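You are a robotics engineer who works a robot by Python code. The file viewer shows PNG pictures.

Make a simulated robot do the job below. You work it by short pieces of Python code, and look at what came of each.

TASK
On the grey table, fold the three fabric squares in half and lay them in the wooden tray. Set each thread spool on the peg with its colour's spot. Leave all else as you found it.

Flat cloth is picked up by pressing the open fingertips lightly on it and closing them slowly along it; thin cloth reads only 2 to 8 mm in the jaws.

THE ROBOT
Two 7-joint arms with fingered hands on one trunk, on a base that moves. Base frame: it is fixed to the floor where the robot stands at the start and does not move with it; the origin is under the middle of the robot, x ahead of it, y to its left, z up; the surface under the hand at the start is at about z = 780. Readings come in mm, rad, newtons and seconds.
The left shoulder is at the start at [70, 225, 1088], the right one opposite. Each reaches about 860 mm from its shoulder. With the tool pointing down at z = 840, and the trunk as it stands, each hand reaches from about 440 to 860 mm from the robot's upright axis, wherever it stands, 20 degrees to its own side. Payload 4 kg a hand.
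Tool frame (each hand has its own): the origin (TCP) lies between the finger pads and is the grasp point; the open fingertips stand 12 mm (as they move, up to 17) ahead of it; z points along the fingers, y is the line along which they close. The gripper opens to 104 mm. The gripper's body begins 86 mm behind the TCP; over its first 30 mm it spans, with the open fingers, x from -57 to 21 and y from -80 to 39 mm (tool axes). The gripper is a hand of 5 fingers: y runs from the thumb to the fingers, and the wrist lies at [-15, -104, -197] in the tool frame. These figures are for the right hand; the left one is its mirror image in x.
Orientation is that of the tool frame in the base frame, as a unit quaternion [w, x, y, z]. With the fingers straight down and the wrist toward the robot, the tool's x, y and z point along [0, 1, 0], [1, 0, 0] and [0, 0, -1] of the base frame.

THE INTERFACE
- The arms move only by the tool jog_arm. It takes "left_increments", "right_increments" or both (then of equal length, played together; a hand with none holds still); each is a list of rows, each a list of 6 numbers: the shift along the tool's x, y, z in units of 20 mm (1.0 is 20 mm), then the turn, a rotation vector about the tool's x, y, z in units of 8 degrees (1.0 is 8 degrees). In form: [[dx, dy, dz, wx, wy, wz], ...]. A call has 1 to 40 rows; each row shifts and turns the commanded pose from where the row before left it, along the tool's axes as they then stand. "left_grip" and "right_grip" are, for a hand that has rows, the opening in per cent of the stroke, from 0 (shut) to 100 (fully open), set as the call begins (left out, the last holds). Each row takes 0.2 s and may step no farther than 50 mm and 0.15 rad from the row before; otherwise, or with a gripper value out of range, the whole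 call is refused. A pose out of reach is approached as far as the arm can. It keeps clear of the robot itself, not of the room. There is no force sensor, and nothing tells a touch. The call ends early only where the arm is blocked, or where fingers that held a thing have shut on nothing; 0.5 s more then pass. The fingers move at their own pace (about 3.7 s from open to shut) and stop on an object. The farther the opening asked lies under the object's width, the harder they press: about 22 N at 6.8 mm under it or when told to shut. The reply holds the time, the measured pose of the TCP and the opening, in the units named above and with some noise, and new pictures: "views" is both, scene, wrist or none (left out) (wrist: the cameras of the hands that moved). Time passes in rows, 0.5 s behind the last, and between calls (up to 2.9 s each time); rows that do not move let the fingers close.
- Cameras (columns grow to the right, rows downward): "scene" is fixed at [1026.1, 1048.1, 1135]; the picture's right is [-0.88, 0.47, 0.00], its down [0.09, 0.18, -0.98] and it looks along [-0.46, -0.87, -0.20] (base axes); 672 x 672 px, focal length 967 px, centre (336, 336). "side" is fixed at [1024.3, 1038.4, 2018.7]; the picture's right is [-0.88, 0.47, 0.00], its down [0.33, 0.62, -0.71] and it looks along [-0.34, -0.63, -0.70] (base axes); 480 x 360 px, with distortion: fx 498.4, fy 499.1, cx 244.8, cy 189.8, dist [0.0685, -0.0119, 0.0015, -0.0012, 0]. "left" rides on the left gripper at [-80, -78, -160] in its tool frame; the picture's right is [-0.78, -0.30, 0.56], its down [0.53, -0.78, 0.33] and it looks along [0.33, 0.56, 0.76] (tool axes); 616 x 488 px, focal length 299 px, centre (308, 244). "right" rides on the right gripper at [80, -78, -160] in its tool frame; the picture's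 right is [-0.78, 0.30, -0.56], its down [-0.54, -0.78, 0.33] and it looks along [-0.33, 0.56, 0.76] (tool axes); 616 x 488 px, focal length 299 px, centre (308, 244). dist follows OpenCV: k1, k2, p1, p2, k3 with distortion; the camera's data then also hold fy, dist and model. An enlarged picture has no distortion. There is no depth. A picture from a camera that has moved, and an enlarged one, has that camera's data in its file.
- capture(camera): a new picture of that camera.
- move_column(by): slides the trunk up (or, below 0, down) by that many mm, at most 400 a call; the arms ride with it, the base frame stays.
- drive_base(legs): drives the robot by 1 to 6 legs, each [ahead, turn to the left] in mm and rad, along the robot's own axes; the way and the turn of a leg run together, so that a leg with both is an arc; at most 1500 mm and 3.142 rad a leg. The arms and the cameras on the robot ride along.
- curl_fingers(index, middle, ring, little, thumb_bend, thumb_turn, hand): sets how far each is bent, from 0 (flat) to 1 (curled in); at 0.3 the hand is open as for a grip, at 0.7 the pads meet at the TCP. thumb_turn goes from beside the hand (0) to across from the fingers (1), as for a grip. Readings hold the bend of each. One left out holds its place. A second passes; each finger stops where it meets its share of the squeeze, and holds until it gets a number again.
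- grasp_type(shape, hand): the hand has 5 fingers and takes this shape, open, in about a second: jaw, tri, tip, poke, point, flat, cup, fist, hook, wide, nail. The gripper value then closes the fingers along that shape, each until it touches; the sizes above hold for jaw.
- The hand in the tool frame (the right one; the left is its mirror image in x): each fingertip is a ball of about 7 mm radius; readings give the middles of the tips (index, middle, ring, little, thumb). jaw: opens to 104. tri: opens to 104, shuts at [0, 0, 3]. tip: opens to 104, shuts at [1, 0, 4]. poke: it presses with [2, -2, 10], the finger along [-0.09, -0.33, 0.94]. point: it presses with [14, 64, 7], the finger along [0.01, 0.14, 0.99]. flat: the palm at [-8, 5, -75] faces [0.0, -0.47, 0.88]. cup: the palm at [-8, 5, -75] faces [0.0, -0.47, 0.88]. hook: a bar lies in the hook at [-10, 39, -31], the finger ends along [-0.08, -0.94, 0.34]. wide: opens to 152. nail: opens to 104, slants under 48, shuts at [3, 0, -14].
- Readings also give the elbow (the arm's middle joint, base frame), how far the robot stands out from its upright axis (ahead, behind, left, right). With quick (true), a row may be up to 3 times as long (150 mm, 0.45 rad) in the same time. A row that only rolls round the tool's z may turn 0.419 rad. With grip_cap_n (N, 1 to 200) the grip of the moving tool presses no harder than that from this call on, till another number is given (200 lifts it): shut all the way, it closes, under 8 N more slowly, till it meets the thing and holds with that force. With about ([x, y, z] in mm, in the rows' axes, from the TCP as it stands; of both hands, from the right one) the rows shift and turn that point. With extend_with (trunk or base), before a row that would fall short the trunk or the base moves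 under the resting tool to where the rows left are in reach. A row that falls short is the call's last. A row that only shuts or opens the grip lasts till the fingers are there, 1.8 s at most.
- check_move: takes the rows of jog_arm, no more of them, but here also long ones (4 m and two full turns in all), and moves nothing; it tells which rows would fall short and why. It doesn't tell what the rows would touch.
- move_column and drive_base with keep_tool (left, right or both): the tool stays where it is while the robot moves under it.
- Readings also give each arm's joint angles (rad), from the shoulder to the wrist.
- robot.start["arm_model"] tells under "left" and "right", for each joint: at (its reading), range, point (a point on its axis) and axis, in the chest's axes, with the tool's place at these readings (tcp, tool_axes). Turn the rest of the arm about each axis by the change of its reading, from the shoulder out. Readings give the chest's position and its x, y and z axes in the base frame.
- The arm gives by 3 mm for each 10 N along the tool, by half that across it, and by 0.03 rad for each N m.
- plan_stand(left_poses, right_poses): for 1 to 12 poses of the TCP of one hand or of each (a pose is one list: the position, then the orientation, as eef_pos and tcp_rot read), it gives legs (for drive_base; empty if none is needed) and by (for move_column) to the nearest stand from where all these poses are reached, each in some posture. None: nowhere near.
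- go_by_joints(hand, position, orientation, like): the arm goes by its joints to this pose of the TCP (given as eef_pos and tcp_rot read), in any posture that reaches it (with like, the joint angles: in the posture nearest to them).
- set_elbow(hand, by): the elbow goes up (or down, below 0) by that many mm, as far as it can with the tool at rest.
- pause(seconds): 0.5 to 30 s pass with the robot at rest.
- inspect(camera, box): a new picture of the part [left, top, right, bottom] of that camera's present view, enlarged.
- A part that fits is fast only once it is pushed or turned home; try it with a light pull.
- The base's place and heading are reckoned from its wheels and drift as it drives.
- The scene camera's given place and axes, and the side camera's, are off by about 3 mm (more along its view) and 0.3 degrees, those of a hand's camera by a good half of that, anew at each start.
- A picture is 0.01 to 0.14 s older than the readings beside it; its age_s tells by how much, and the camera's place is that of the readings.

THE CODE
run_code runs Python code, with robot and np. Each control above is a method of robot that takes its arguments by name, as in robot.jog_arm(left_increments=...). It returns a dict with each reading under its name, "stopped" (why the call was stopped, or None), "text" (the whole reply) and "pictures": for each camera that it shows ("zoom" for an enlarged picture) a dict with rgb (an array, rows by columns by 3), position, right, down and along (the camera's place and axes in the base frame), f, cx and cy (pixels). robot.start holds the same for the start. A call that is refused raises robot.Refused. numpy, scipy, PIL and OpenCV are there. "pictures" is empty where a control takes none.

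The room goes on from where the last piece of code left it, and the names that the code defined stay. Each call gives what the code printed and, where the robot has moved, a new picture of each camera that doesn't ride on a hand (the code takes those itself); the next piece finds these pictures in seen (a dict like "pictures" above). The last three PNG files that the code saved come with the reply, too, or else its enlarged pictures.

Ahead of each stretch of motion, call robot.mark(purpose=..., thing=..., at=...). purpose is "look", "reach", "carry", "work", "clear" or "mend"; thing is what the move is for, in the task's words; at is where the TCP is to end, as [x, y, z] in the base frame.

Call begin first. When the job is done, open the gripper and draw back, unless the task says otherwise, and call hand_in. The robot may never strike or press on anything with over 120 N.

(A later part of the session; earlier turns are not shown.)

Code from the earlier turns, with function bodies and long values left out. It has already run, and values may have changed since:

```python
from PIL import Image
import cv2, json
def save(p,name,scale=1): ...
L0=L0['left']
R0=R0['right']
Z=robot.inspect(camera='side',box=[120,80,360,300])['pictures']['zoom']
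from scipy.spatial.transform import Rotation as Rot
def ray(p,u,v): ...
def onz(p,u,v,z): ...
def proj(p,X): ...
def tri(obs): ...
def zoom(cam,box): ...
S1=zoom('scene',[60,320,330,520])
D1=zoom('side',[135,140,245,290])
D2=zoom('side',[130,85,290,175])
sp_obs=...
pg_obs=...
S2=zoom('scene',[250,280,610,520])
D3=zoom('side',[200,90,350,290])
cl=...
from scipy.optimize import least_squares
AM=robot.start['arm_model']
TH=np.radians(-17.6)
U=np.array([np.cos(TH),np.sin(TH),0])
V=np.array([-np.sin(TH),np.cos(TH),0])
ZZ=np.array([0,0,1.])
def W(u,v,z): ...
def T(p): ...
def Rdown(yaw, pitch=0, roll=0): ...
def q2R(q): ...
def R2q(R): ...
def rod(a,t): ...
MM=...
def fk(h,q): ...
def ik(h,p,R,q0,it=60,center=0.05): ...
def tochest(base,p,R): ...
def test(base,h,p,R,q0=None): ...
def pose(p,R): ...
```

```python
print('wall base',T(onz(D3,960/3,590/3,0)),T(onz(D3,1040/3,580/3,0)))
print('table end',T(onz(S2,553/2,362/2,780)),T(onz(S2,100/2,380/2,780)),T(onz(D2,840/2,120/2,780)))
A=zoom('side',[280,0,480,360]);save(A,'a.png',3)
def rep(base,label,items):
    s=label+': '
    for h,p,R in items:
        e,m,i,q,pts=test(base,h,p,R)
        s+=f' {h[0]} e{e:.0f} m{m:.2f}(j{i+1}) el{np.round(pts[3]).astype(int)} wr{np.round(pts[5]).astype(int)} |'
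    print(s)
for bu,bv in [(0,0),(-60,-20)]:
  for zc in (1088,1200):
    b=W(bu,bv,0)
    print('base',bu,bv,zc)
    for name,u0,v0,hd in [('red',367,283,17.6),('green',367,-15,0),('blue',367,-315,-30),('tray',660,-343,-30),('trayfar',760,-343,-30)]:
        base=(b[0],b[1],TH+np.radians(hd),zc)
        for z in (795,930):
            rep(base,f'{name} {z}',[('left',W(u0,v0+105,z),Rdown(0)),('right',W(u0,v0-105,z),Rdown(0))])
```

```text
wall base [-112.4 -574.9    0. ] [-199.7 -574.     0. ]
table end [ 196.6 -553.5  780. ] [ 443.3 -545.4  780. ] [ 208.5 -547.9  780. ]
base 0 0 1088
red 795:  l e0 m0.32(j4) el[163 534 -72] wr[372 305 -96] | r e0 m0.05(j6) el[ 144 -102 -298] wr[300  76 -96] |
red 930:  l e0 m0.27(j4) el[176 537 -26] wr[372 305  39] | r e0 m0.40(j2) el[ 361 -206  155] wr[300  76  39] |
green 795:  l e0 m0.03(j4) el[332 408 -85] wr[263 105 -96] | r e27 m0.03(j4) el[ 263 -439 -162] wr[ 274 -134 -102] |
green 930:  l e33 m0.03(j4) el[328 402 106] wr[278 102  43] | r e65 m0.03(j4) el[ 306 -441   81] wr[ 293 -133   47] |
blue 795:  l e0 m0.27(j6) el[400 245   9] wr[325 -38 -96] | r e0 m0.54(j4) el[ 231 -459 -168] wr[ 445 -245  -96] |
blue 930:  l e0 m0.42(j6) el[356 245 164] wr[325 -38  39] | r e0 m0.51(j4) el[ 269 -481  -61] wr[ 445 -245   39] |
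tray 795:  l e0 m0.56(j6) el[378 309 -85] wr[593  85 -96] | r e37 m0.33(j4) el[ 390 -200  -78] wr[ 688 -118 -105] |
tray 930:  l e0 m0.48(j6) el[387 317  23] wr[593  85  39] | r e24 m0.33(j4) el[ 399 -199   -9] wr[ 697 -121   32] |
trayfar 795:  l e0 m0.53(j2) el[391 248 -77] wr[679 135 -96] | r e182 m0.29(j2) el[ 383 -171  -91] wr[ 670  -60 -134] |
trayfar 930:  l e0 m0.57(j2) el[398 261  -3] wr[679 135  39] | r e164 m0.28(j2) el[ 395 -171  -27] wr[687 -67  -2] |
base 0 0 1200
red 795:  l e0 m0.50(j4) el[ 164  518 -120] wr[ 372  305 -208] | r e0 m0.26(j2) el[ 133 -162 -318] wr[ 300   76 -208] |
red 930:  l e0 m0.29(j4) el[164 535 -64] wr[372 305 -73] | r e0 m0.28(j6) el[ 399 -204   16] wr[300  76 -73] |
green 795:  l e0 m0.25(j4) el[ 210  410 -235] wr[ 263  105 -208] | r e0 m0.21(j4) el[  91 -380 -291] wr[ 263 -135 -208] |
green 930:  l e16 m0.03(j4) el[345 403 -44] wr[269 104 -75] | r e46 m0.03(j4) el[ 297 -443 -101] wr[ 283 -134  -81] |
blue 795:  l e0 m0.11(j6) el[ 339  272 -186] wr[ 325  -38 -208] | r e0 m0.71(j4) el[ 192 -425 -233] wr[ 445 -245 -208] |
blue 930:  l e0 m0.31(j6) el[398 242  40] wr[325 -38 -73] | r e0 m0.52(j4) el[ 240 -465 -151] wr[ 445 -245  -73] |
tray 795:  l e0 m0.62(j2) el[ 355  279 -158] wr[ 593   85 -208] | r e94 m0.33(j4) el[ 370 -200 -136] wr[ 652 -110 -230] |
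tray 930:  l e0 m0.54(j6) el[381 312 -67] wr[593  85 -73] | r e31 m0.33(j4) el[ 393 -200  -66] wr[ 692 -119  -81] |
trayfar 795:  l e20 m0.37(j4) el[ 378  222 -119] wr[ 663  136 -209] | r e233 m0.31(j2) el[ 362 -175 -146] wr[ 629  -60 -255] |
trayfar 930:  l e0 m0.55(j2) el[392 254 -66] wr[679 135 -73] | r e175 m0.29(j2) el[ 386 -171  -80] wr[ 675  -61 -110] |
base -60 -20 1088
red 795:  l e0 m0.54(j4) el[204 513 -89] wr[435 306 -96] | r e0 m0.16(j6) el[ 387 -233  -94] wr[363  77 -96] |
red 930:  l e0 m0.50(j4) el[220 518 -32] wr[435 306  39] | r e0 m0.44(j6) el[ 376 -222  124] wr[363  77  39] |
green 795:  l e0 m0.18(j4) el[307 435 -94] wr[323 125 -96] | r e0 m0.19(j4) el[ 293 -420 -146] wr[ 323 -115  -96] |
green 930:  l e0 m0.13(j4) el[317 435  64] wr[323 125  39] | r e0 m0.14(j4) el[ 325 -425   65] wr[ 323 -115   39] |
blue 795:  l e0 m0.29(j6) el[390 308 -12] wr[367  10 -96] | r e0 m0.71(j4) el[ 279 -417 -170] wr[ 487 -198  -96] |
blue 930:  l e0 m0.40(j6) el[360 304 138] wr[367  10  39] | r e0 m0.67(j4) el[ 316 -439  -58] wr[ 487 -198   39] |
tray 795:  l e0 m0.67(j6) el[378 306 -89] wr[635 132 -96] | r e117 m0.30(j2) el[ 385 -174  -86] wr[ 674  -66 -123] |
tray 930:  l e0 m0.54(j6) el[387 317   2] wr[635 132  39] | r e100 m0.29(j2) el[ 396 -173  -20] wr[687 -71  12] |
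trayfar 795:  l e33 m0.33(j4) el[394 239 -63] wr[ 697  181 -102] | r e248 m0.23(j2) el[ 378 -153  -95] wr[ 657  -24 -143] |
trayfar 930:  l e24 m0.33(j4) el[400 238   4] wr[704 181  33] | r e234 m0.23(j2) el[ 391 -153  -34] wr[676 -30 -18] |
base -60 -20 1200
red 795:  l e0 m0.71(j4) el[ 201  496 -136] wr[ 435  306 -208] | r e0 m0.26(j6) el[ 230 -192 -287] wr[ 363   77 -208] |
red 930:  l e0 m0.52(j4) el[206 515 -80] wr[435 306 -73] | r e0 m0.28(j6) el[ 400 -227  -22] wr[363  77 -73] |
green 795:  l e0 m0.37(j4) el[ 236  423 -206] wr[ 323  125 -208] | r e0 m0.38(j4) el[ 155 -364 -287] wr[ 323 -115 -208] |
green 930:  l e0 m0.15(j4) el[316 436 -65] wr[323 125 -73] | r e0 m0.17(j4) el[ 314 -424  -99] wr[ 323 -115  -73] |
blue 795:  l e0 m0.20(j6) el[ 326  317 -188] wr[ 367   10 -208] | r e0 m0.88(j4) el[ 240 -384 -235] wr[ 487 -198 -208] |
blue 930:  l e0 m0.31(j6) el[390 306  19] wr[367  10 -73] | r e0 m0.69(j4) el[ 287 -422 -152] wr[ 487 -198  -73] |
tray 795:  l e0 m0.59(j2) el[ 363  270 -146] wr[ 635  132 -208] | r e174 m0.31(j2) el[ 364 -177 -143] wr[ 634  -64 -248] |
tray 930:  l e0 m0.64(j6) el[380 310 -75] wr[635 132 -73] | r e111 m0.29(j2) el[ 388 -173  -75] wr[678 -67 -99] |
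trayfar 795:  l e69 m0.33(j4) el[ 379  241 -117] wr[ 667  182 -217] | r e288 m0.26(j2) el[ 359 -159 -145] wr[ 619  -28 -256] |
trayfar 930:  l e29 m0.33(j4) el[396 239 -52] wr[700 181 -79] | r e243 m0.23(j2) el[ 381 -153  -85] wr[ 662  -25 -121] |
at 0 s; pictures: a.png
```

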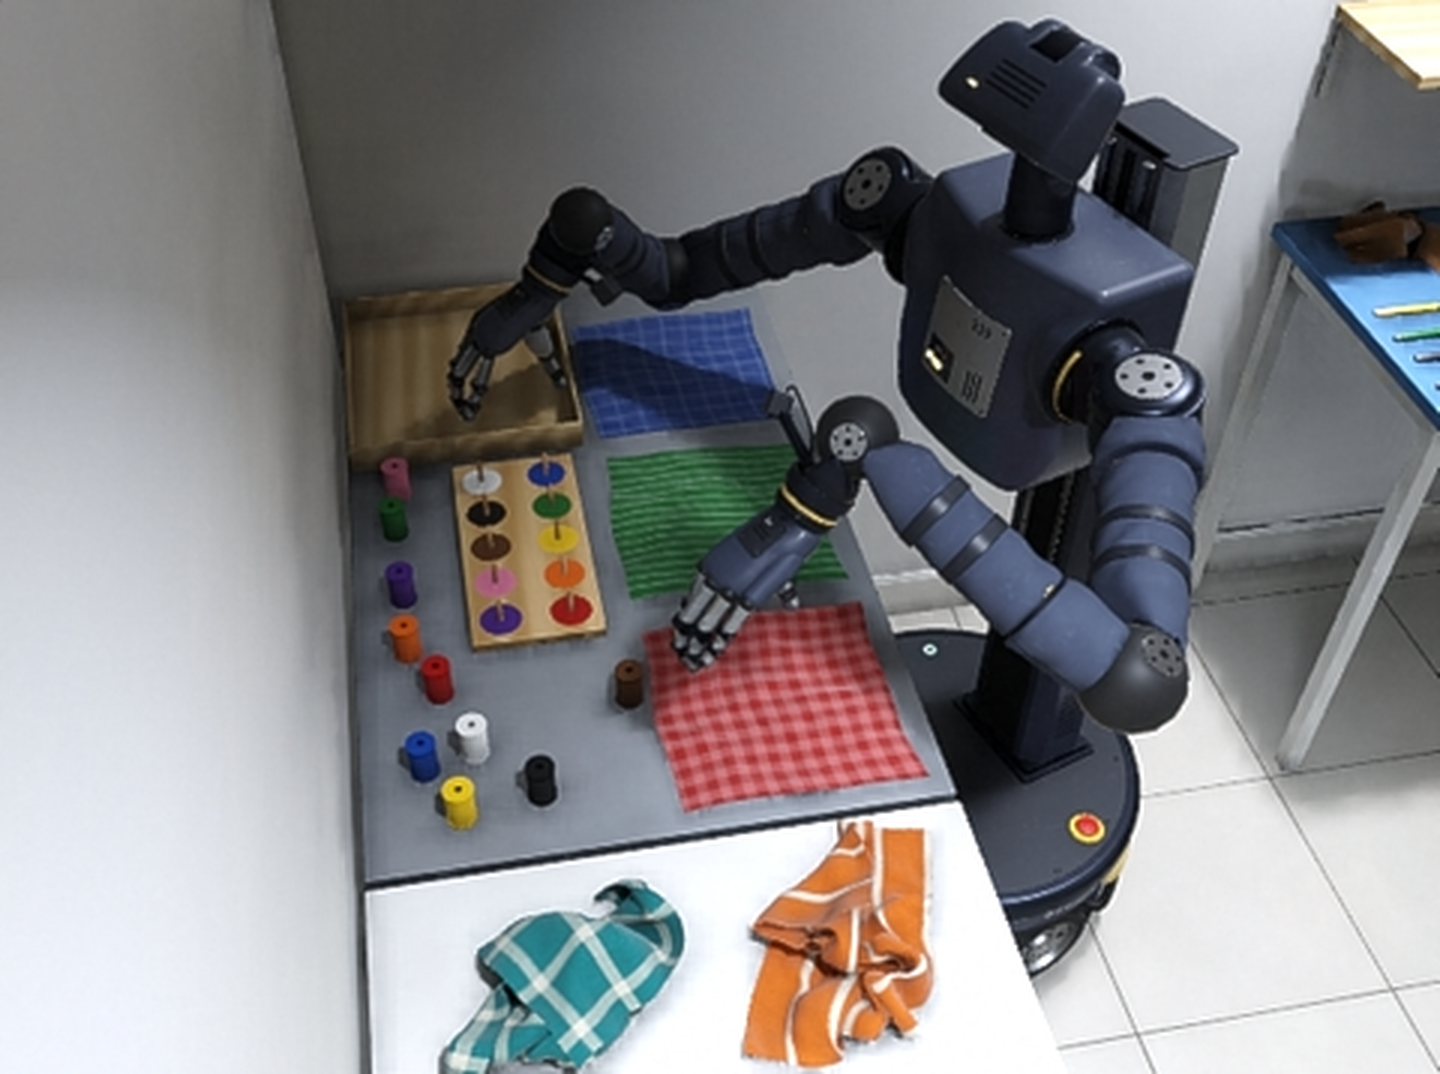

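```python
for p,c in [(S1,'scene'),(S2,'scene'),(D1,'side'),(D2,'side'),(D3,'side'),(Z,'side'),(L0,'left'),(R0,'right')]: p['cam']=c
CAMS=['scene','side','left','right']
CAL={c:np.zeros(6) for c in CAMS}
def cor(p,cal=None):
    c=(cal or CAL)[p['cam']]
    M=np.array([p['right'],p['down'],p['along']],float).T
    u_,s_,vt=np.linalg.svd(M);M=u_@vt
    M2=M@Rot.from_rotvec(np.radians(c[3:])).as_matrix()
    q=dict(p);q['position']=np.array(p['position'])+M@c[:3];q['right'],q['down'],q['along']=M2.T
    return q
OBS={}
for k,o in sp_obs.items(): OBS['s_'+k]=[(p,u/2,v/2) for p,u,v in o]
for k,o in pg_obs.items(): OBS['p_'+k]=[(p,u/2,v/2) for p,u,v in o]
OBS['t1']=[(S1,40,151.5),(D2,14.5,241)];OBS['t2']=[(S1,514.5,132.5),(D2,249,214)];OBS['t3']=[(S1,79,60),(D2,10,93)]
OBS['c_r0']=[(S2,115,374.5),(D3,494/3,657/3),(L0,605,238.5)]
OBS['c_r1']=[(S2,955/2,699/2),(D3,886/3,200)]
OBS['c_r2']=[(S2,635,951/2),(D3,1006/3,910/3)]
OBS['c_r3']=[(S2,369/2,506),(D3,571/3,325),(L0,361,293.5)]
OBS['c_g0']=[(S2,65.5,266.5),(D3,430/3,341/3),(R0,166.5,466)]
OBS['c_g2']=[(S2,452,338),(D3,288,186)]
OBS['c_b1']=[(S2,274.5,195),(D3,683/3,73/3)]
OBS['c_b3']=[(S2,55,257.5),(D3,139,307/3)]
def BA(OBS,verbose=True):
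    keys=list(OBS);X0=np.array([tri([(cor(p),u,v) for p,u,v in OBS[k]])[0] for k in keys])
    pri={'scene':[3,3,5,.3,.3,.3],'side':[3,3,5,.3,.3,.3],'left':[1.7,1.7,2.5,.17,.17,.17],'right':[1.7,1.7,2.5,.17,.17,.17]}
    pics={id(p):p for k in keys for p,u,v in OBS[k]}
    def f(x):
        cal={c:x[6*i:6*i+6] for i,c in enumerate(CAMS)};X=x[24:].reshape(-1,3)
        cp={i:cor(p,cal) for i,p in pics.items()}
        r=[cal[c]/pri[c] for c in CAMS]
        for k,P in zip(keys,X):
            for p,u,v in OBS[k]: r.append((proj(cp[id(p)],P)-[u,v])/(0.6 if k[0] in 'sp' else 1.0))
        for pre,sd in (('s_',.2),('p_',.2),('c_',1.5)):
            z=np.array([P[2] for k,P in zip(keys,X) if k.startswith(pre)])
            if len(z): r.append((z-z.mean())/sd)
        return np.concatenate(r)
    s=least_squares(f,np.r_[np.concatenate([CAL[c] for c in CAMS]),X0.ravel()],loss='soft_l1')
    for i,c in enumerate(CAMS): CAL[c]=s.x[6*i:6*i+6]
    P=dict(zip(keys,s.x[24:].reshape(-1,3)))
    if verbose:
        print('rms',np.sqrt(np.mean(s.fun**2)))
        for c in CAMS: print(c,np.round(CAL[c],2).tolist())
    return P
PT=BA(OBS)
for k,P in PT.items(): print(k,P,T(P))
print('spool bottoms',[T(onz(cor(S1),u/2,v/2,780)) for u,v in [(332,1080),(742,1028),(1186,825)]])
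```

```text
rms 0.3631349984818027
scene [-0.74, 1.57, -1.34, -0.07, -0.41, 0.14]
side [0.46, -0.7, -0.5, -0.07, -0.05, -0.11]
left [1.49, 0.0, -1.0, 0.04, 0.1, 0.2]
right [-0.32, -1.26, -1.07, 0.02, -0.06, 0.0]
s_pink [ 676.6 -352.2  826.7] [ 751.4 -131.1  826.7]
s_green [ 704.9 -286.9  826.7] [758.7 -60.3 826.7]
s_purple [ 736.2 -177.3  826.7] [755.3  53.6 826.7]
s_orange [761.  -95.1 826.8] [754.1 139.4 826.8]
s_red [751.7 -23.6 826.7] [723.6 204.8 826.7]
s_white [749.1  69.6 826.7] [693.  292.9 826.7]
s_blue [803.8  68.  826.7] [745.7 307.9 826.7]
s_yellow [792.  140.  826.7] [712.6 373.  826.7]
s_black [709.4 151.9 826.7] [630.3 359.3 826.7]
s_brown [572.9  77.9 826.7] [522.5 247.5 826.7]
p_white [ 582.1 -311.5  794.9] [ 649.1 -120.9  794.9]
p_black [ 600.1 -254.5  795. ] [649.  -61.1 795. ]
p_brown [ 618.1 -197.6  794.9] [649.   -1.4 794.9]
p_pink [ 636.2 -140.4  794.9] [648.9  58.5 794.9]
p_purple [654.  -83.3 794.9] [648.6 118.4 794.9]
p_blue [ 506.1 -287.5  794.9] [ 569.3 -121.   794.9]
p_green [ 524.  -230.4  794.9] [569.1 -61.2 794.9]
p_yellow [ 542.  -173.5  794.9] [569.1  -1.5 794.9]
p_orange [ 560.  -116.4  794.9] [569.   58.4 794.9]
p_red [578.1 -59.1 794.9] [568.9 118.5 794.9]
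t1 [ 714.7 -415.4  821. ] [ 806.9 -179.9  821. ]
t2 [ 435.8 -327.7  821.2] [ 514.5 -180.6  821.2]
t3 [ 616.  -724.   821.3] [ 806.1 -503.9  821.3]
c_r0 [518.7   1.3 784.8] [494.  158.1 784.8]
c_r1 [275.2  77.2 787.8] [239.  156.8 787.8]
c_r2 [349.4 318.6 785.7] [236.7 409.4 785.7]
c_r3 [593.7 240.9 785.3] [493.1 409.2 785.3]
c_g0 [ 423.6 -289.   787.5] [ 491.2 -147.4  787.5]
c_g2 [267.8  37.9 785.9] [243.8 117.1 785.9]
c_b1 [  98.8 -489.6  784.9] [ 242.2 -436.8  784.9]
c_b3 [ 414.2 -328.   786.6] [ 494.  -187.4  786.6]
spool bottoms [array([712.3, 385.3, 780. ]), array([630.8, 371.2, 780. ]), array([524.2, 258.7, 780. ])]
at 0 s; pictures: none, as the robot has not moved
```

```python
from scipy.spatial.transform import Slerp
from scipy.interpolate import BSpline
ST=dict(robot.start)
CMD={h:(np.array(ST[h+'_eef_pos'],float),q2R(ST[h+'_tcp_rot'])) for h in ('left','right')}
def meas(h,r=None):
    r=r or ST; return np.array(r[h+'_eef_pos'],float),q2R(r[h+'_tcp_rot'])
def torows(start,poses):
    p,R=start;rows=[]
    for p2,R2 in poses:
        rows.append([float(x) for x in np.r_[R.T@(p2-p)/20,np.degrees(Rot.from_matrix(R.T@R2).as_rotvec())/8]]);p,R=p2,R2
    return rows
def dense(start,wps,blend=40):
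    # polyline in (pos, rotvec*K) with rounded corners
    K=300.;R0_=start[1]
    P=[np.r_[start[0],0,0,0]]+[np.r_[p,K*Rot.from_matrix(R@R0_.T).as_rotvec()] for p,R in wps]
    bl=blend if hasattr(blend,'__len__') else [blend]*len(P)
    out=[P[0]]
    for i in range(1,len(P)-1):
        a,b,c=P[i-1],P[i],P[i+1];la=np.linalg.norm(b-a);lc=np.linalg.norm(c-b)
        if la<1e-6 or lc<1e-6: out.append(b);continue
        ra=min(bl[i-1],la*(1 if i==1 else .5));rc=min(bl[i-1],lc*(1 if i==len(P)-2 else .5))
        A_=b+(a-b)*ra/la;C_=b+(c-b)*rc/lc
        for t in np.linspace(0,1,15): out.append((1-t)**2*A_+2*t*(1-t)*b+t*t*C_)
    out.append(P[-1]);out=np.array(out)
    d=np.diff(out,axis=0);s=np.r_[0,np.cumsum(np.maximum(np.linalg.norm(d[:,:3],axis=1),np.linalg.norm(d[:,3:],axis=1))+1e-9)]
    def at(f):
        x=np.array([np.interp(f*s[-1],s,out[:,j]) for j in range(6)])
        return x[:3],Rot.from_rotvec(x[3:]/K).as_matrix()@R0_
    return at,s[-1]
def prof(L,vmax,acc=10,v0=0,v1=0):
    for n in range(1,200):
        i=np.arange(n)+.5
        v=np.minimum(vmax,np.minimum(v0+acc*i,v1+acc*(n-i)))
        if v.sum()>=L: break
    return np.cumsum(v)/v.sum()
def plan(paths,vmax=35,acc=10,blend=40,v0=0,v1=0,start=None):
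    D={h:dense((start or CMD)[h],w,blend) for h,w in paths.items()}
    f=prof(max(d[1] for d in D.values()),vmax,acc,v0,v1)
    return {h:[D[h][0](x) for x in f] for h in D}
def check(P):
    return robot.check_move(**{h+'_increments':torows(CMD[h],P[h]) for h in P})['text']
def show(r=None):
    r=r or ST
    for h in ('left','right'):
        p,R=meas(h,r)
        print(h,'uvz',T(p),'err',T(p-CMD[h][0]),'rot err',np.degrees(Rot.from_matrix(R@CMD[h][1].T).as_rotvec()),'gap',r[h+'_finger_gap'],'elbow',T(r[h+'_elbow']),'q',np.round(r[h+'_joint angles'],2).tolist())
    print('t',r['time'],'stopped',r['stopped'],'base',r['robot x, y, heading'],'chest',r['chest position'])
def run(P,grip=None,quiet=False,**kw):
    global ST
    a={h+'_increments':torows(CMD[h],P[h]) for h in P}
    for h,g in (grip or {}).items(): a[h+'_grip']=float(g)
    r=robot.jog_arm(**a,**kw);ST=r
    for h in P: CMD[h]=P[h][-1]
    if r['stopped']: print('STOPPED',r['text'])
    if not quiet: show(r)
    return r
def cap(c):
    p=robot.capture(camera=c)['pictures'][c];p['cam']=c;return p
def zoom(cam,box):
    p=robot.inspect(camera=cam,box=[int(x) for x in box])['pictures']['zoom'];p['cam']=cam;return p
for yw in (0,6):
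    P=plan({'left':[(W(366,389,900),Rdown(-yw)),(W(366,389,797),Rdown(-yw))],'right':[(W(470,60,930),Rdown(12)),(W(366,177,880),Rdown(yw)),(W(366,177,797),Rdown(yw))]})
    print(len(P['left']),check(P))
```

```text
17 every row is in reach
left fingertips at the last pose, as now bent (base frame): [[520.0, 237.0, 794.0], [526.0, 253.0, 793.0], [532.0, 269.0, 797.0], [534.0, 284.0, 816.0], [410.0, 278.0, 795.0]]
right fingertips at the last pose, as now bent (base frame): [[459.0, 46.0, 794.0], [455.0, 30.0, 793.0], [450.0, 14.0, 797.0], [443.0, 0.0, 816.0], [346.0, 76.0, 795.0]]
17 every row is in reach
left fingertips at the last pose, as now bent (base frame): [[517.0, 232.0, 794.0], [525.0, 247.0, 793.0], [532.0, 262.0, 797.0], [536.0, 277.0, 816.0], [412.0, 284.0, 795.0]]
right fingertips at the last pose, as now bent (base frame): [[460.0, 52.0, 794.0], [457.0, 35.0, 793.0], [454.0, 19.0, 797.0], [449.0, 5.0, 816.0], [344.0, 70.0, 795.0]]
at 0 s; pictures: scene, side
```

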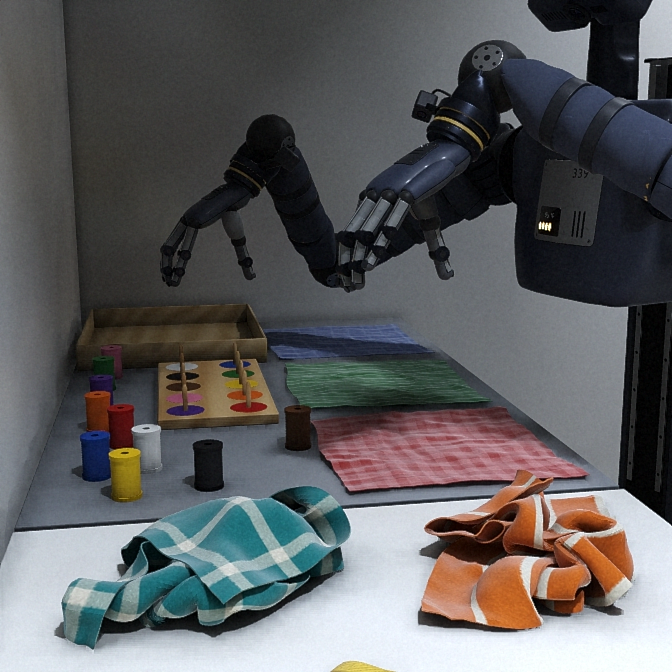

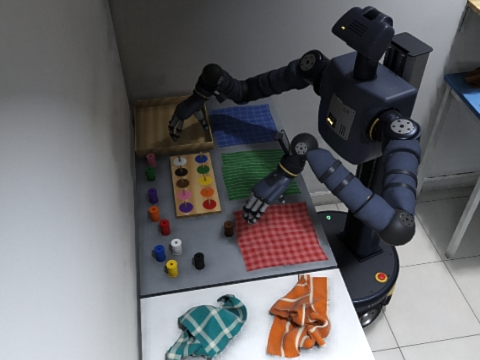

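```python
robot.mark(purpose='reach',thing='red fabric square',at=W(366,389,795).tolist())
P=plan({'left':[(W(366,389,920),Rdown(-2)),(W(366,389,860),Rdown(-4))],'right':[(W(470,60,930),Rdown(12)),(W(366,177,900),Rdown(4)),(W(366,177,860),Rdown(4))]})
r=run(P,grip={'left':54,'right':54})
print(r['left_fingertips'],r['right_fingertips'],r['left_bend'])
L1=cap('left');R1=cap('right');save(L1,'a.png',2);save(R1,'b.png',2)
```

```text
left uvz [366.  389.1 860.2] err [-0.   0.1  0.2] rot err [ 0.   0.2 -0.2] gap 55.3 elbow [  -7.3  562.1 1038.1] q [0.99, 1.3, -1.03, 2.23, 1.11, -1.09, 0.57]
right uvz [365.9 176.5 860.2] err [-0.1 -0.5  0.2] rot err [-0.2 -0.1  0.3] gap 55.9 elbow [ 448.1  -89.7 1112. ] q [1.66, 0.05, -1.73, 2.04, 1.06, -1.79, 2.2]
t 3.5 stopped None base [-3.3, 1.5, -0.001] chest [0.2, 0.1, 1086.5]
[[-6.0, 35.5, 4.0], [10.6, 35.2, 4.2], [27.5, 36.1, 0.2], [41.7, 37.6, -12.4], [0.3, -36.1, 2.8]] [[6.8, 34.6, 4.5], [-10.7, 34.5, 4.0], [-26.8, 36.1, 0.2], [-43.5, 37.6, -12.1], [-0.1, -35.8, 3.0]] [0.48, 0.49, 0.48, 0.48, 0.49, 1.0]
at 4 s; pictures: scene, side, a.png, b.png
```

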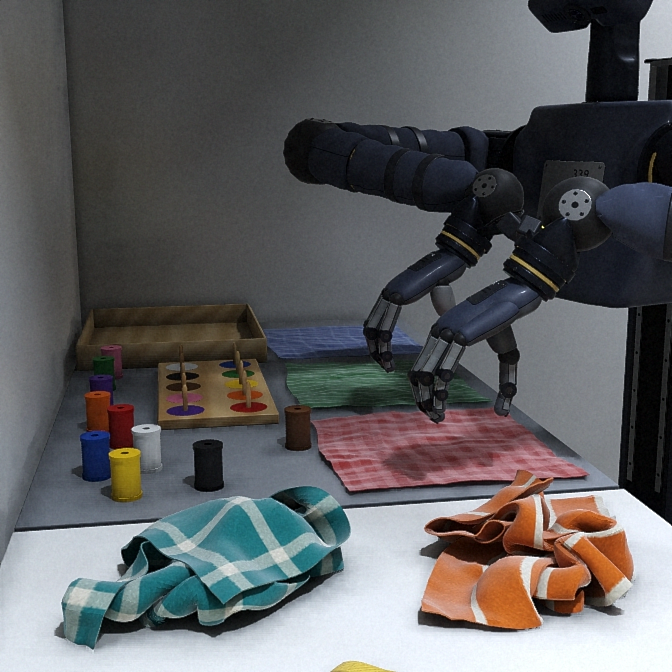

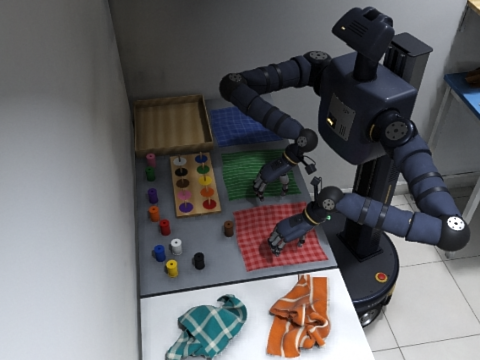

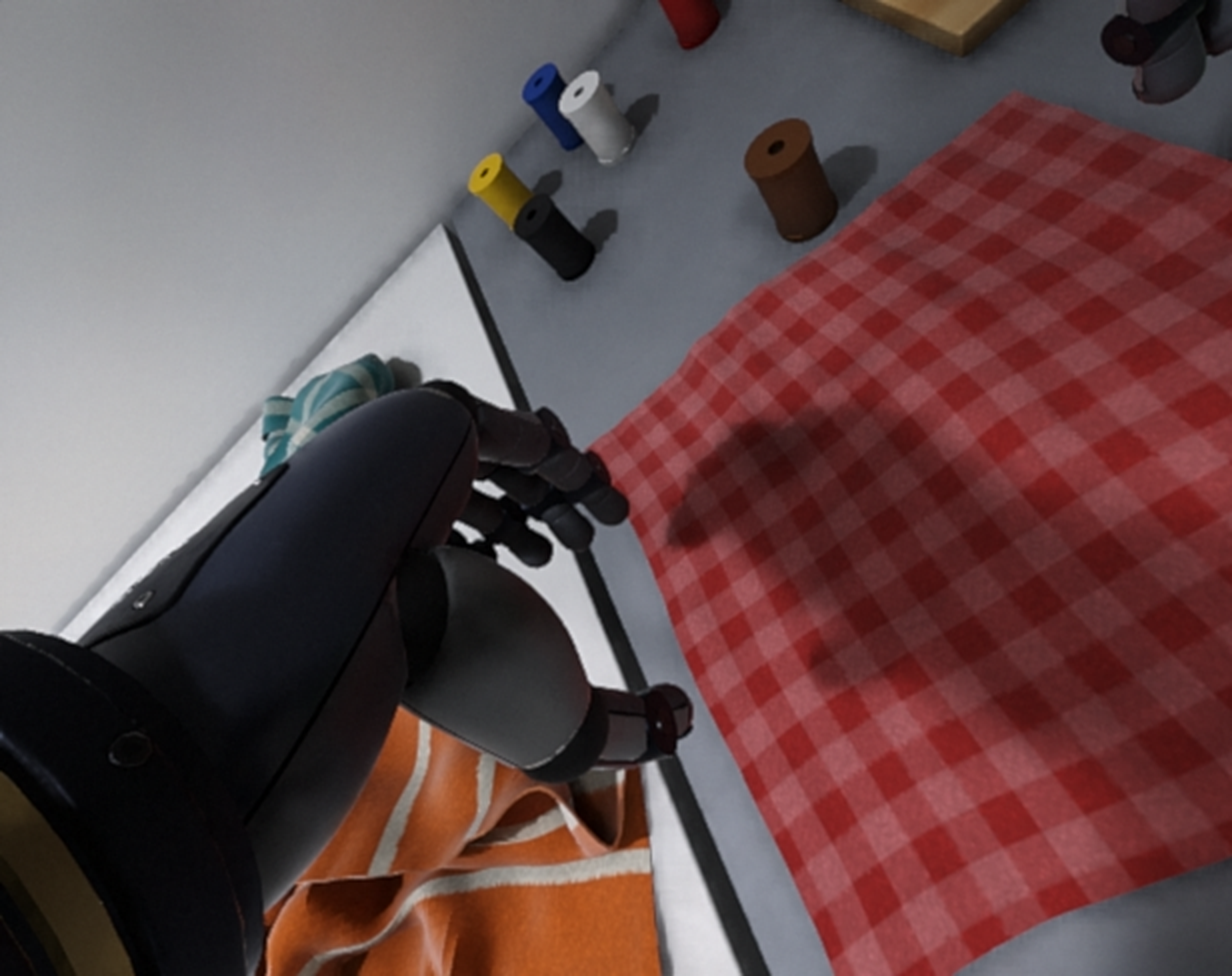

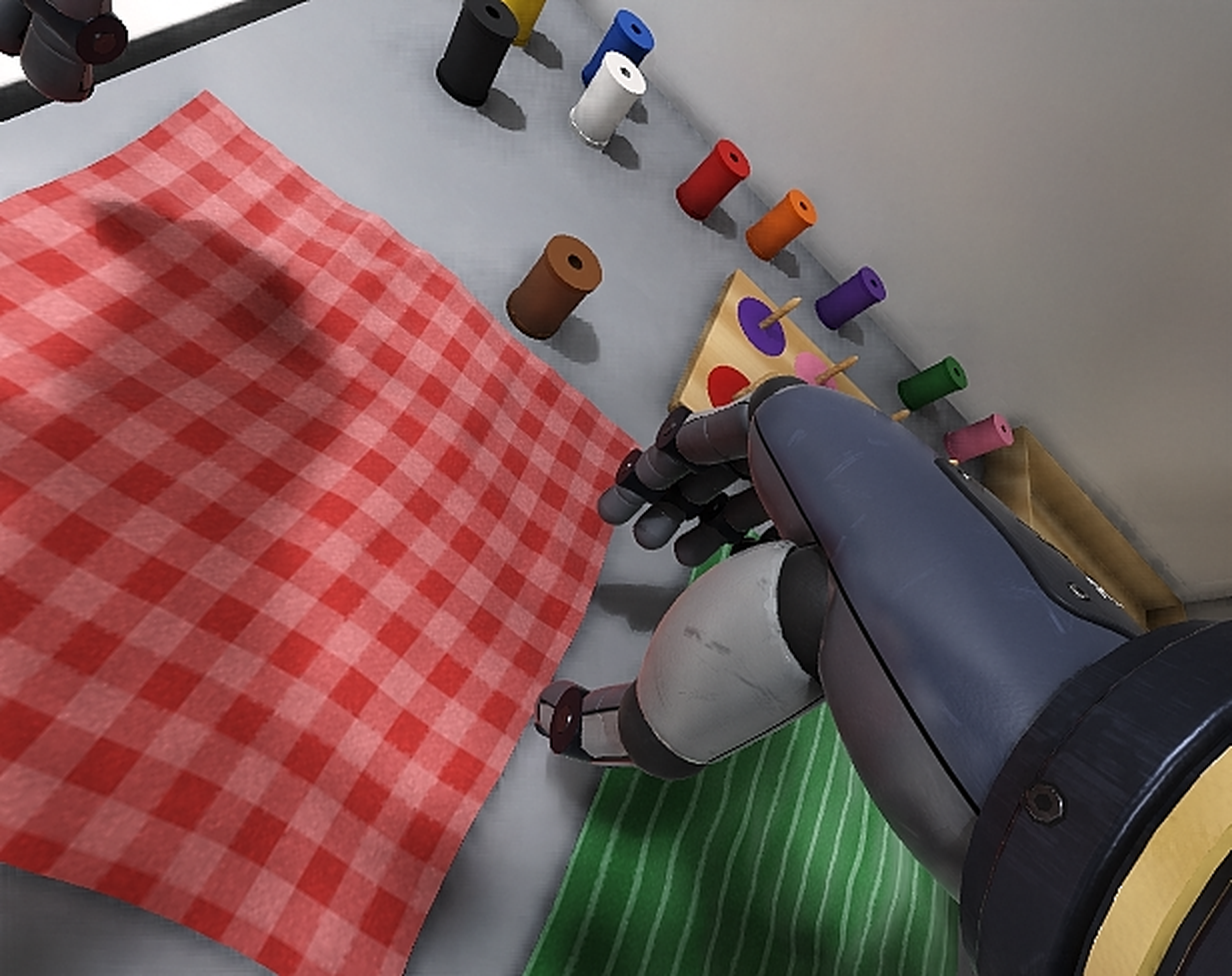

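```python
for k,(u,v) in dict(brown=(776,147),black=(531,215),yellow=(486,173),white=(579,92),blue=(540,84)).items(): OBS['s_'+k].append((L1,u/2,v/2))
for k,(u,v) in dict(brown=(576,261),black=(495,16),white=(625,73),blue=(636,29),red=(733,159),orange=(803,206),purple=(873,283),green=(958,373),pink=(1004,428)).items(): OBS['s_'+k].append((R1,u/2,v/2))
OBS['c_r0'].append((L1,1015/2,91/2));OBS['c_r3'].append((R1,206/2,90/2))
PT=BA(OBS)
for k in PT:
    if k[0] in 'sc': print(k,T(PT[k]))
def top(p,u0,u1,v0,v1,z,s=3,grid=20,marks=()):
    p=cor(p)
    uu,vv=np.meshgrid(u1-(np.arange(int((u1-u0)*s))+.5)/s,v1-(np.arange(int((v1-v0)*s))+.5)/s,indexing='ij')
    X=uu[...,None]*U+vv[...,None]*V+ZZ*z
    px=(proj(p,X)-.5).astype(np.float32)
    px[((X-p['position'])@p['along'])<=0]=-10
    im=cv2.remap(np.ascontiguousarray(p['rgb']),px[...,0],px[...,1],cv2.INTER_CUBIC)
    if grid:
        for u in range(int(np.ceil(u0/grid))*grid,int(u1),grid):
            y=int((u1-u)*s);cv2.line(im,(0,y),(8,y),(255,255,0),1);cv2.putText(im,str(u),(10,y+4),0,.4,(255,255,0),1)
            for v in range(int(np.ceil(v0/grid))*grid,int(v1),grid): cv2.circle(im,(int((v1-v)*s),y),1,(255,255,0),-1)
        for v in range(int(np.ceil(v0/grid))*grid,int(v1),grid):
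            x=int((v1-v)*s);cv2.line(im,(x,0),(x,8),(255,255,0),1);cv2.putText(im,str(v),(x-12,20),0,.4,(255,255,0),1)
    for u,v in marks: cv2.drawMarker(im,(int((v1-v)*s),int((u1-u)*s)),(0,255,255),cv2.MARKER_CROSS,14,1)
    return im
mk=[(366,389),(366,177)]
Image.fromarray(np.hstack([top(L1,210,520,130,440,785.5,2.5,marks=mk),top(R1,210,520,130,440,785.5,2.5,marks=mk)])).save('a.png')
```

```text
rms 0.44453943000620766
scene [-1.59, 1.03, -0.63, -0.07, -0.36, 0.12]
side [-0.12, -0.97, 0.28, -0.07, -0.02, -0.08]
left [1.51, 0.09, -1.55, 0.08, 0.04, 0.25]
right [-0.68, -0.61, -1.61, 0.1, -0.03, 0.08]
s_pink [ 750.8 -130.8  827.3]
s_green [758.  -60.4 827.2]
s_purple [754.7  53.8 827.3]
s_orange [753.6 139.4 827.3]
s_red [723.2 204.8 827.3]
s_white [692.7 292.8 827.3]
s_blue [745.3 307.8 827.2]
s_yellow [712.3 372.6 827.2]
s_black [630.1 358.8 827.2]
s_brown [522.4 247.4 827.3]
c_r0 [493.8 158.5 785.7]
c_r1 [239.  157.4 788.6]
c_r2 [236.9 409.7 786.6]
c_r3 [493.2 410.3 786.4]
c_g0 [ 490.7 -146.9  788.2]
c_g2 [243.7 117.7 786.8]
c_b1 [ 241.7 -435.6  785.8]
c_b3 [ 493.4 -186.6  787.3]
at 4 s; pictures: a.png
```

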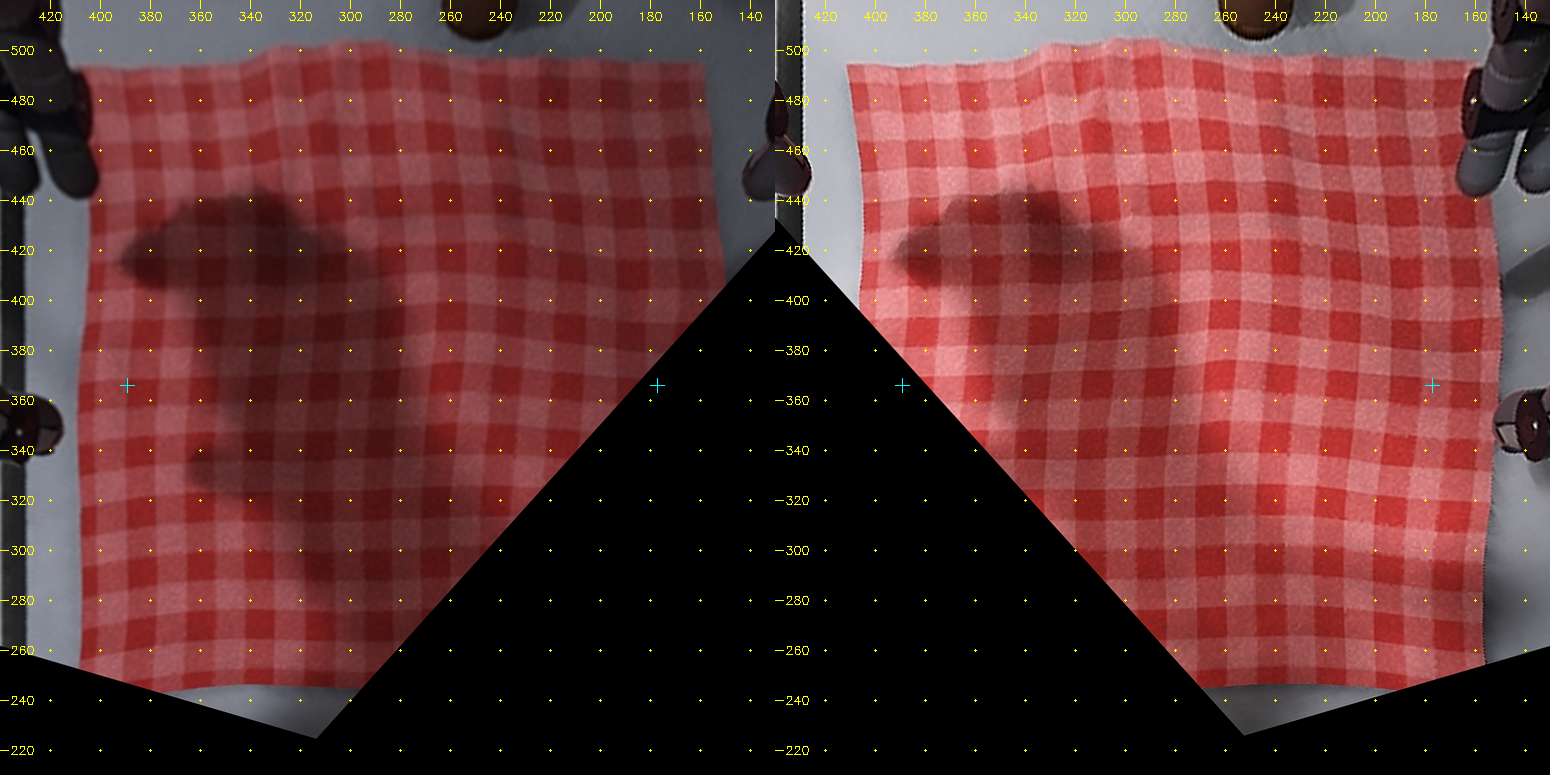

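```python
P=plan({'left':[(W(366.5,388,794),Rdown(-4))],'right':[(W(368,173,794),Rdown(4))]},vmax=20,acc=5)
r=run(P)
print(r['left_fingertips'],r['right_fingertips'],r['left_bend'],r['right_bend'])
A=zoom('scene',[330,340,520,480]);save(A,'a.png',2)
```

```text
left uvz [367.1 388.3 794.2] err [0.6 0.3 0.2] rot err [ 0.1  0.1 -0.2] gap 55.3 elbow [  -7.4  558.9 1016. ] q [0.86, 1.27, -1.09, 2.18, 0.94, -0.96, 0.61]
right uvz [367.7 172.6 794.3] err [-0.3 -0.4  0.3] rot err [-0.1 -0.1  0.3] gap 55.9 elbow [ 447.2  -86.8 1075. ] q [1.56, 0.04, -1.87, 2.01, 0.93, -1.72, 2.25]
t 5.6 stopped None base [-3.3, 1.5, -0.001] chest [0.3, 0.2, 1083.9]
[[-6.0, 35.5, 4.0], [10.6, 35.2, 4.2], [27.5, 36.1, 0.2], [41.7, 37.6, -12.4], [0.3, -36.1, 2.8]] [[6.8, 34.6, 4.5], [-10.7, 34.5, 4.0], [-26.8, 36.1, 0.2], [-43.5, 37.6, -12.1], [-0.1, -35.8, 3.0]] [0.48, 0.49, 0.48, 0.48, 0.49, 1.0] [0.48, 0.49, 0.48, 0.48, 0.48, 1.0]
at 6 s; pictures: scene, side, a.png
```

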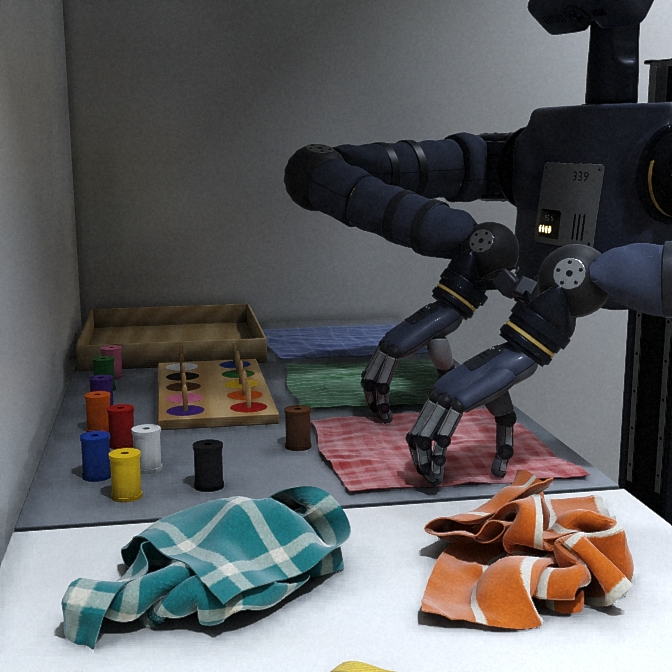

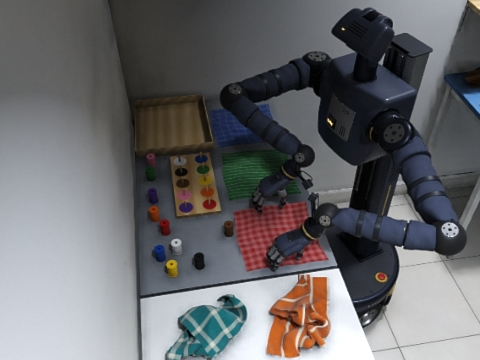

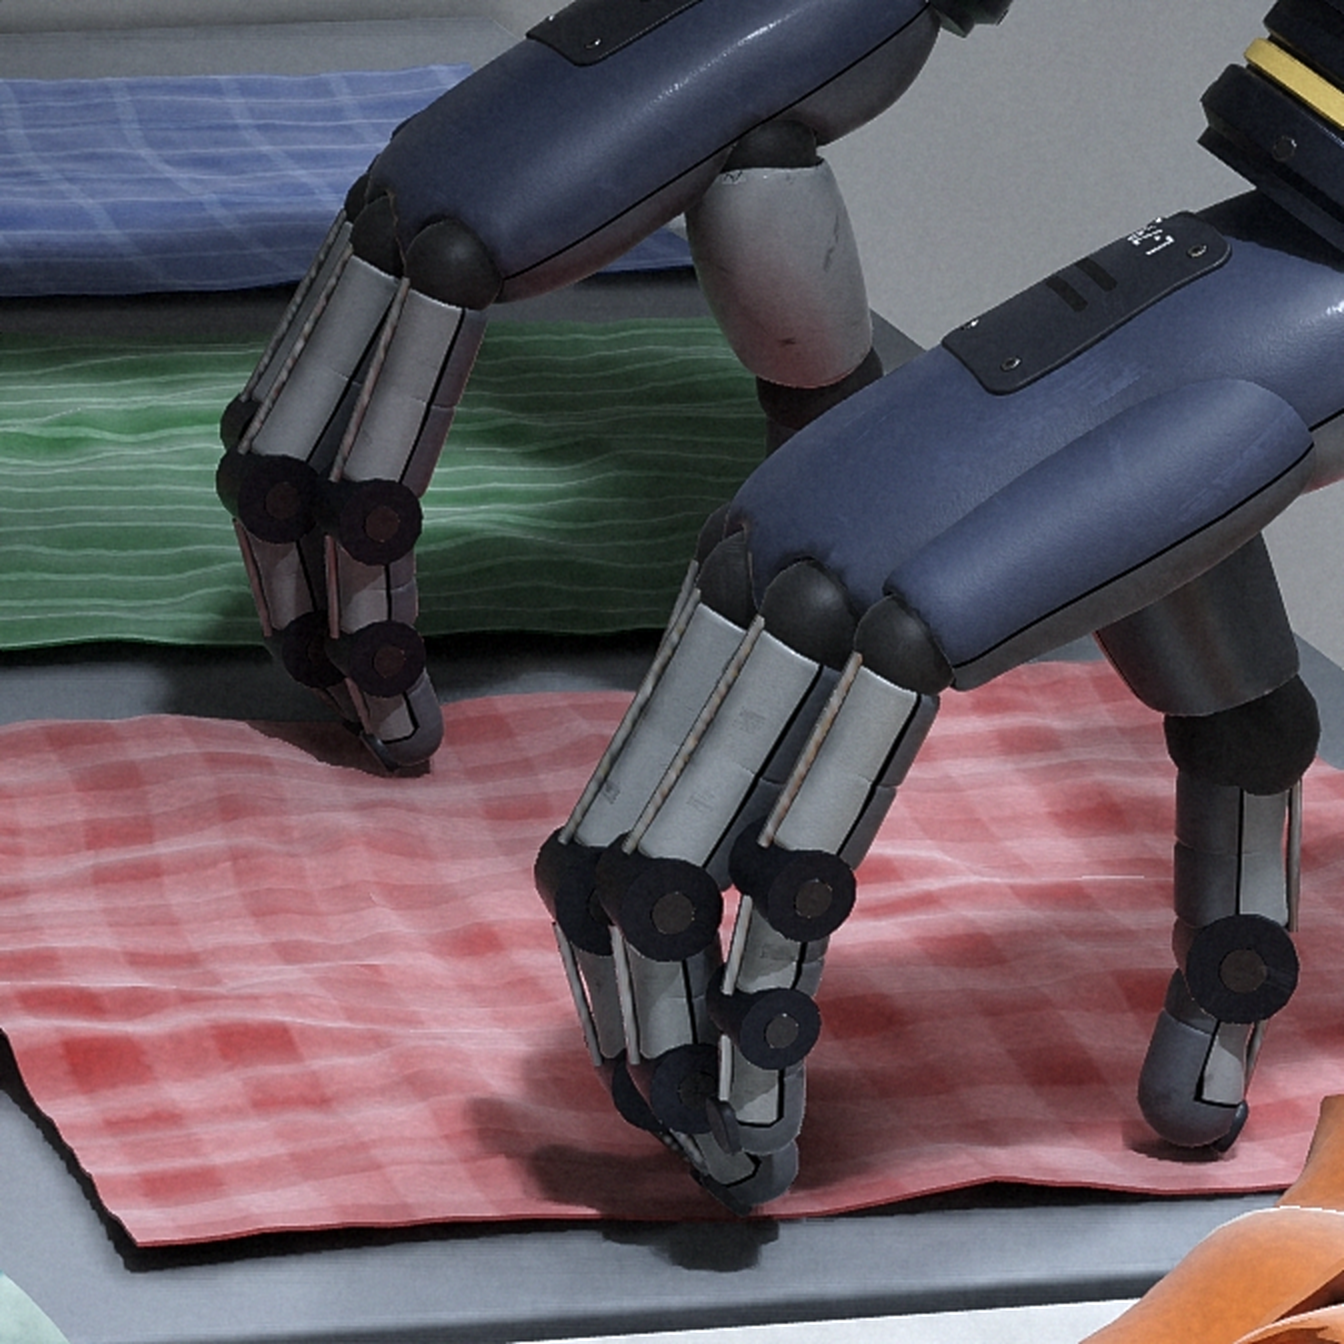

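```python
P={'left':[(W(366.5,388,791),Rdown(-4))],'right':[(W(368,173,791),Rdown(4))]}
r=run(P)
print(r['left_fingertips'],r['right_fingertips'],r['left_bend'],r['right_bend'])
A=zoom('scene',[350,380,530,500]);save(A,'a.png',2)
```

```text
left uvz [367.2 387.9 792.4] err [ 0.7 -0.1  1.4] rot err [ 0.   0.  -0.2] gap 55.3 elbow [  -7.4  558.9 1016. ] q [0.85, 1.27, -1.09, 2.18, 0.93, -0.95, 0.61]
right uvz [368.1 172.9 792.3] err [ 0.1 -0.1  1.3] rot err [-0.  -0.2  0.3] gap 56.3 elbow [ 446.9  -85.9 1074. ] q [1.56, 0.04, -1.87, 2.0, 0.92, -1.72, 2.25]
t 6.0 stopped None base [-3.3, 1.5, -0.001] chest [-0.1, -0.0, 1084.2]
[[-6.0, 35.5, 4.0], [11.4, 34.5, 3.8], [27.5, 36.1, 0.2], [41.7, 37.6, -12.4], [0.3, -36.1, 2.8]] [[6.8, 34.6, 4.5], [-10.7, 34.5, 4.0], [-26.8, 36.1, 0.2], [-43.5, 37.6, -12.1], [-0.1, -35.8, 3.0]] [0.48, 0.49, 0.48, 0.48, 0.49, 1.0] [0.48, 0.49, 0.48, 0.48, 0.48, 1.0]
at 6 s; pictures: scene, side, a.png
```

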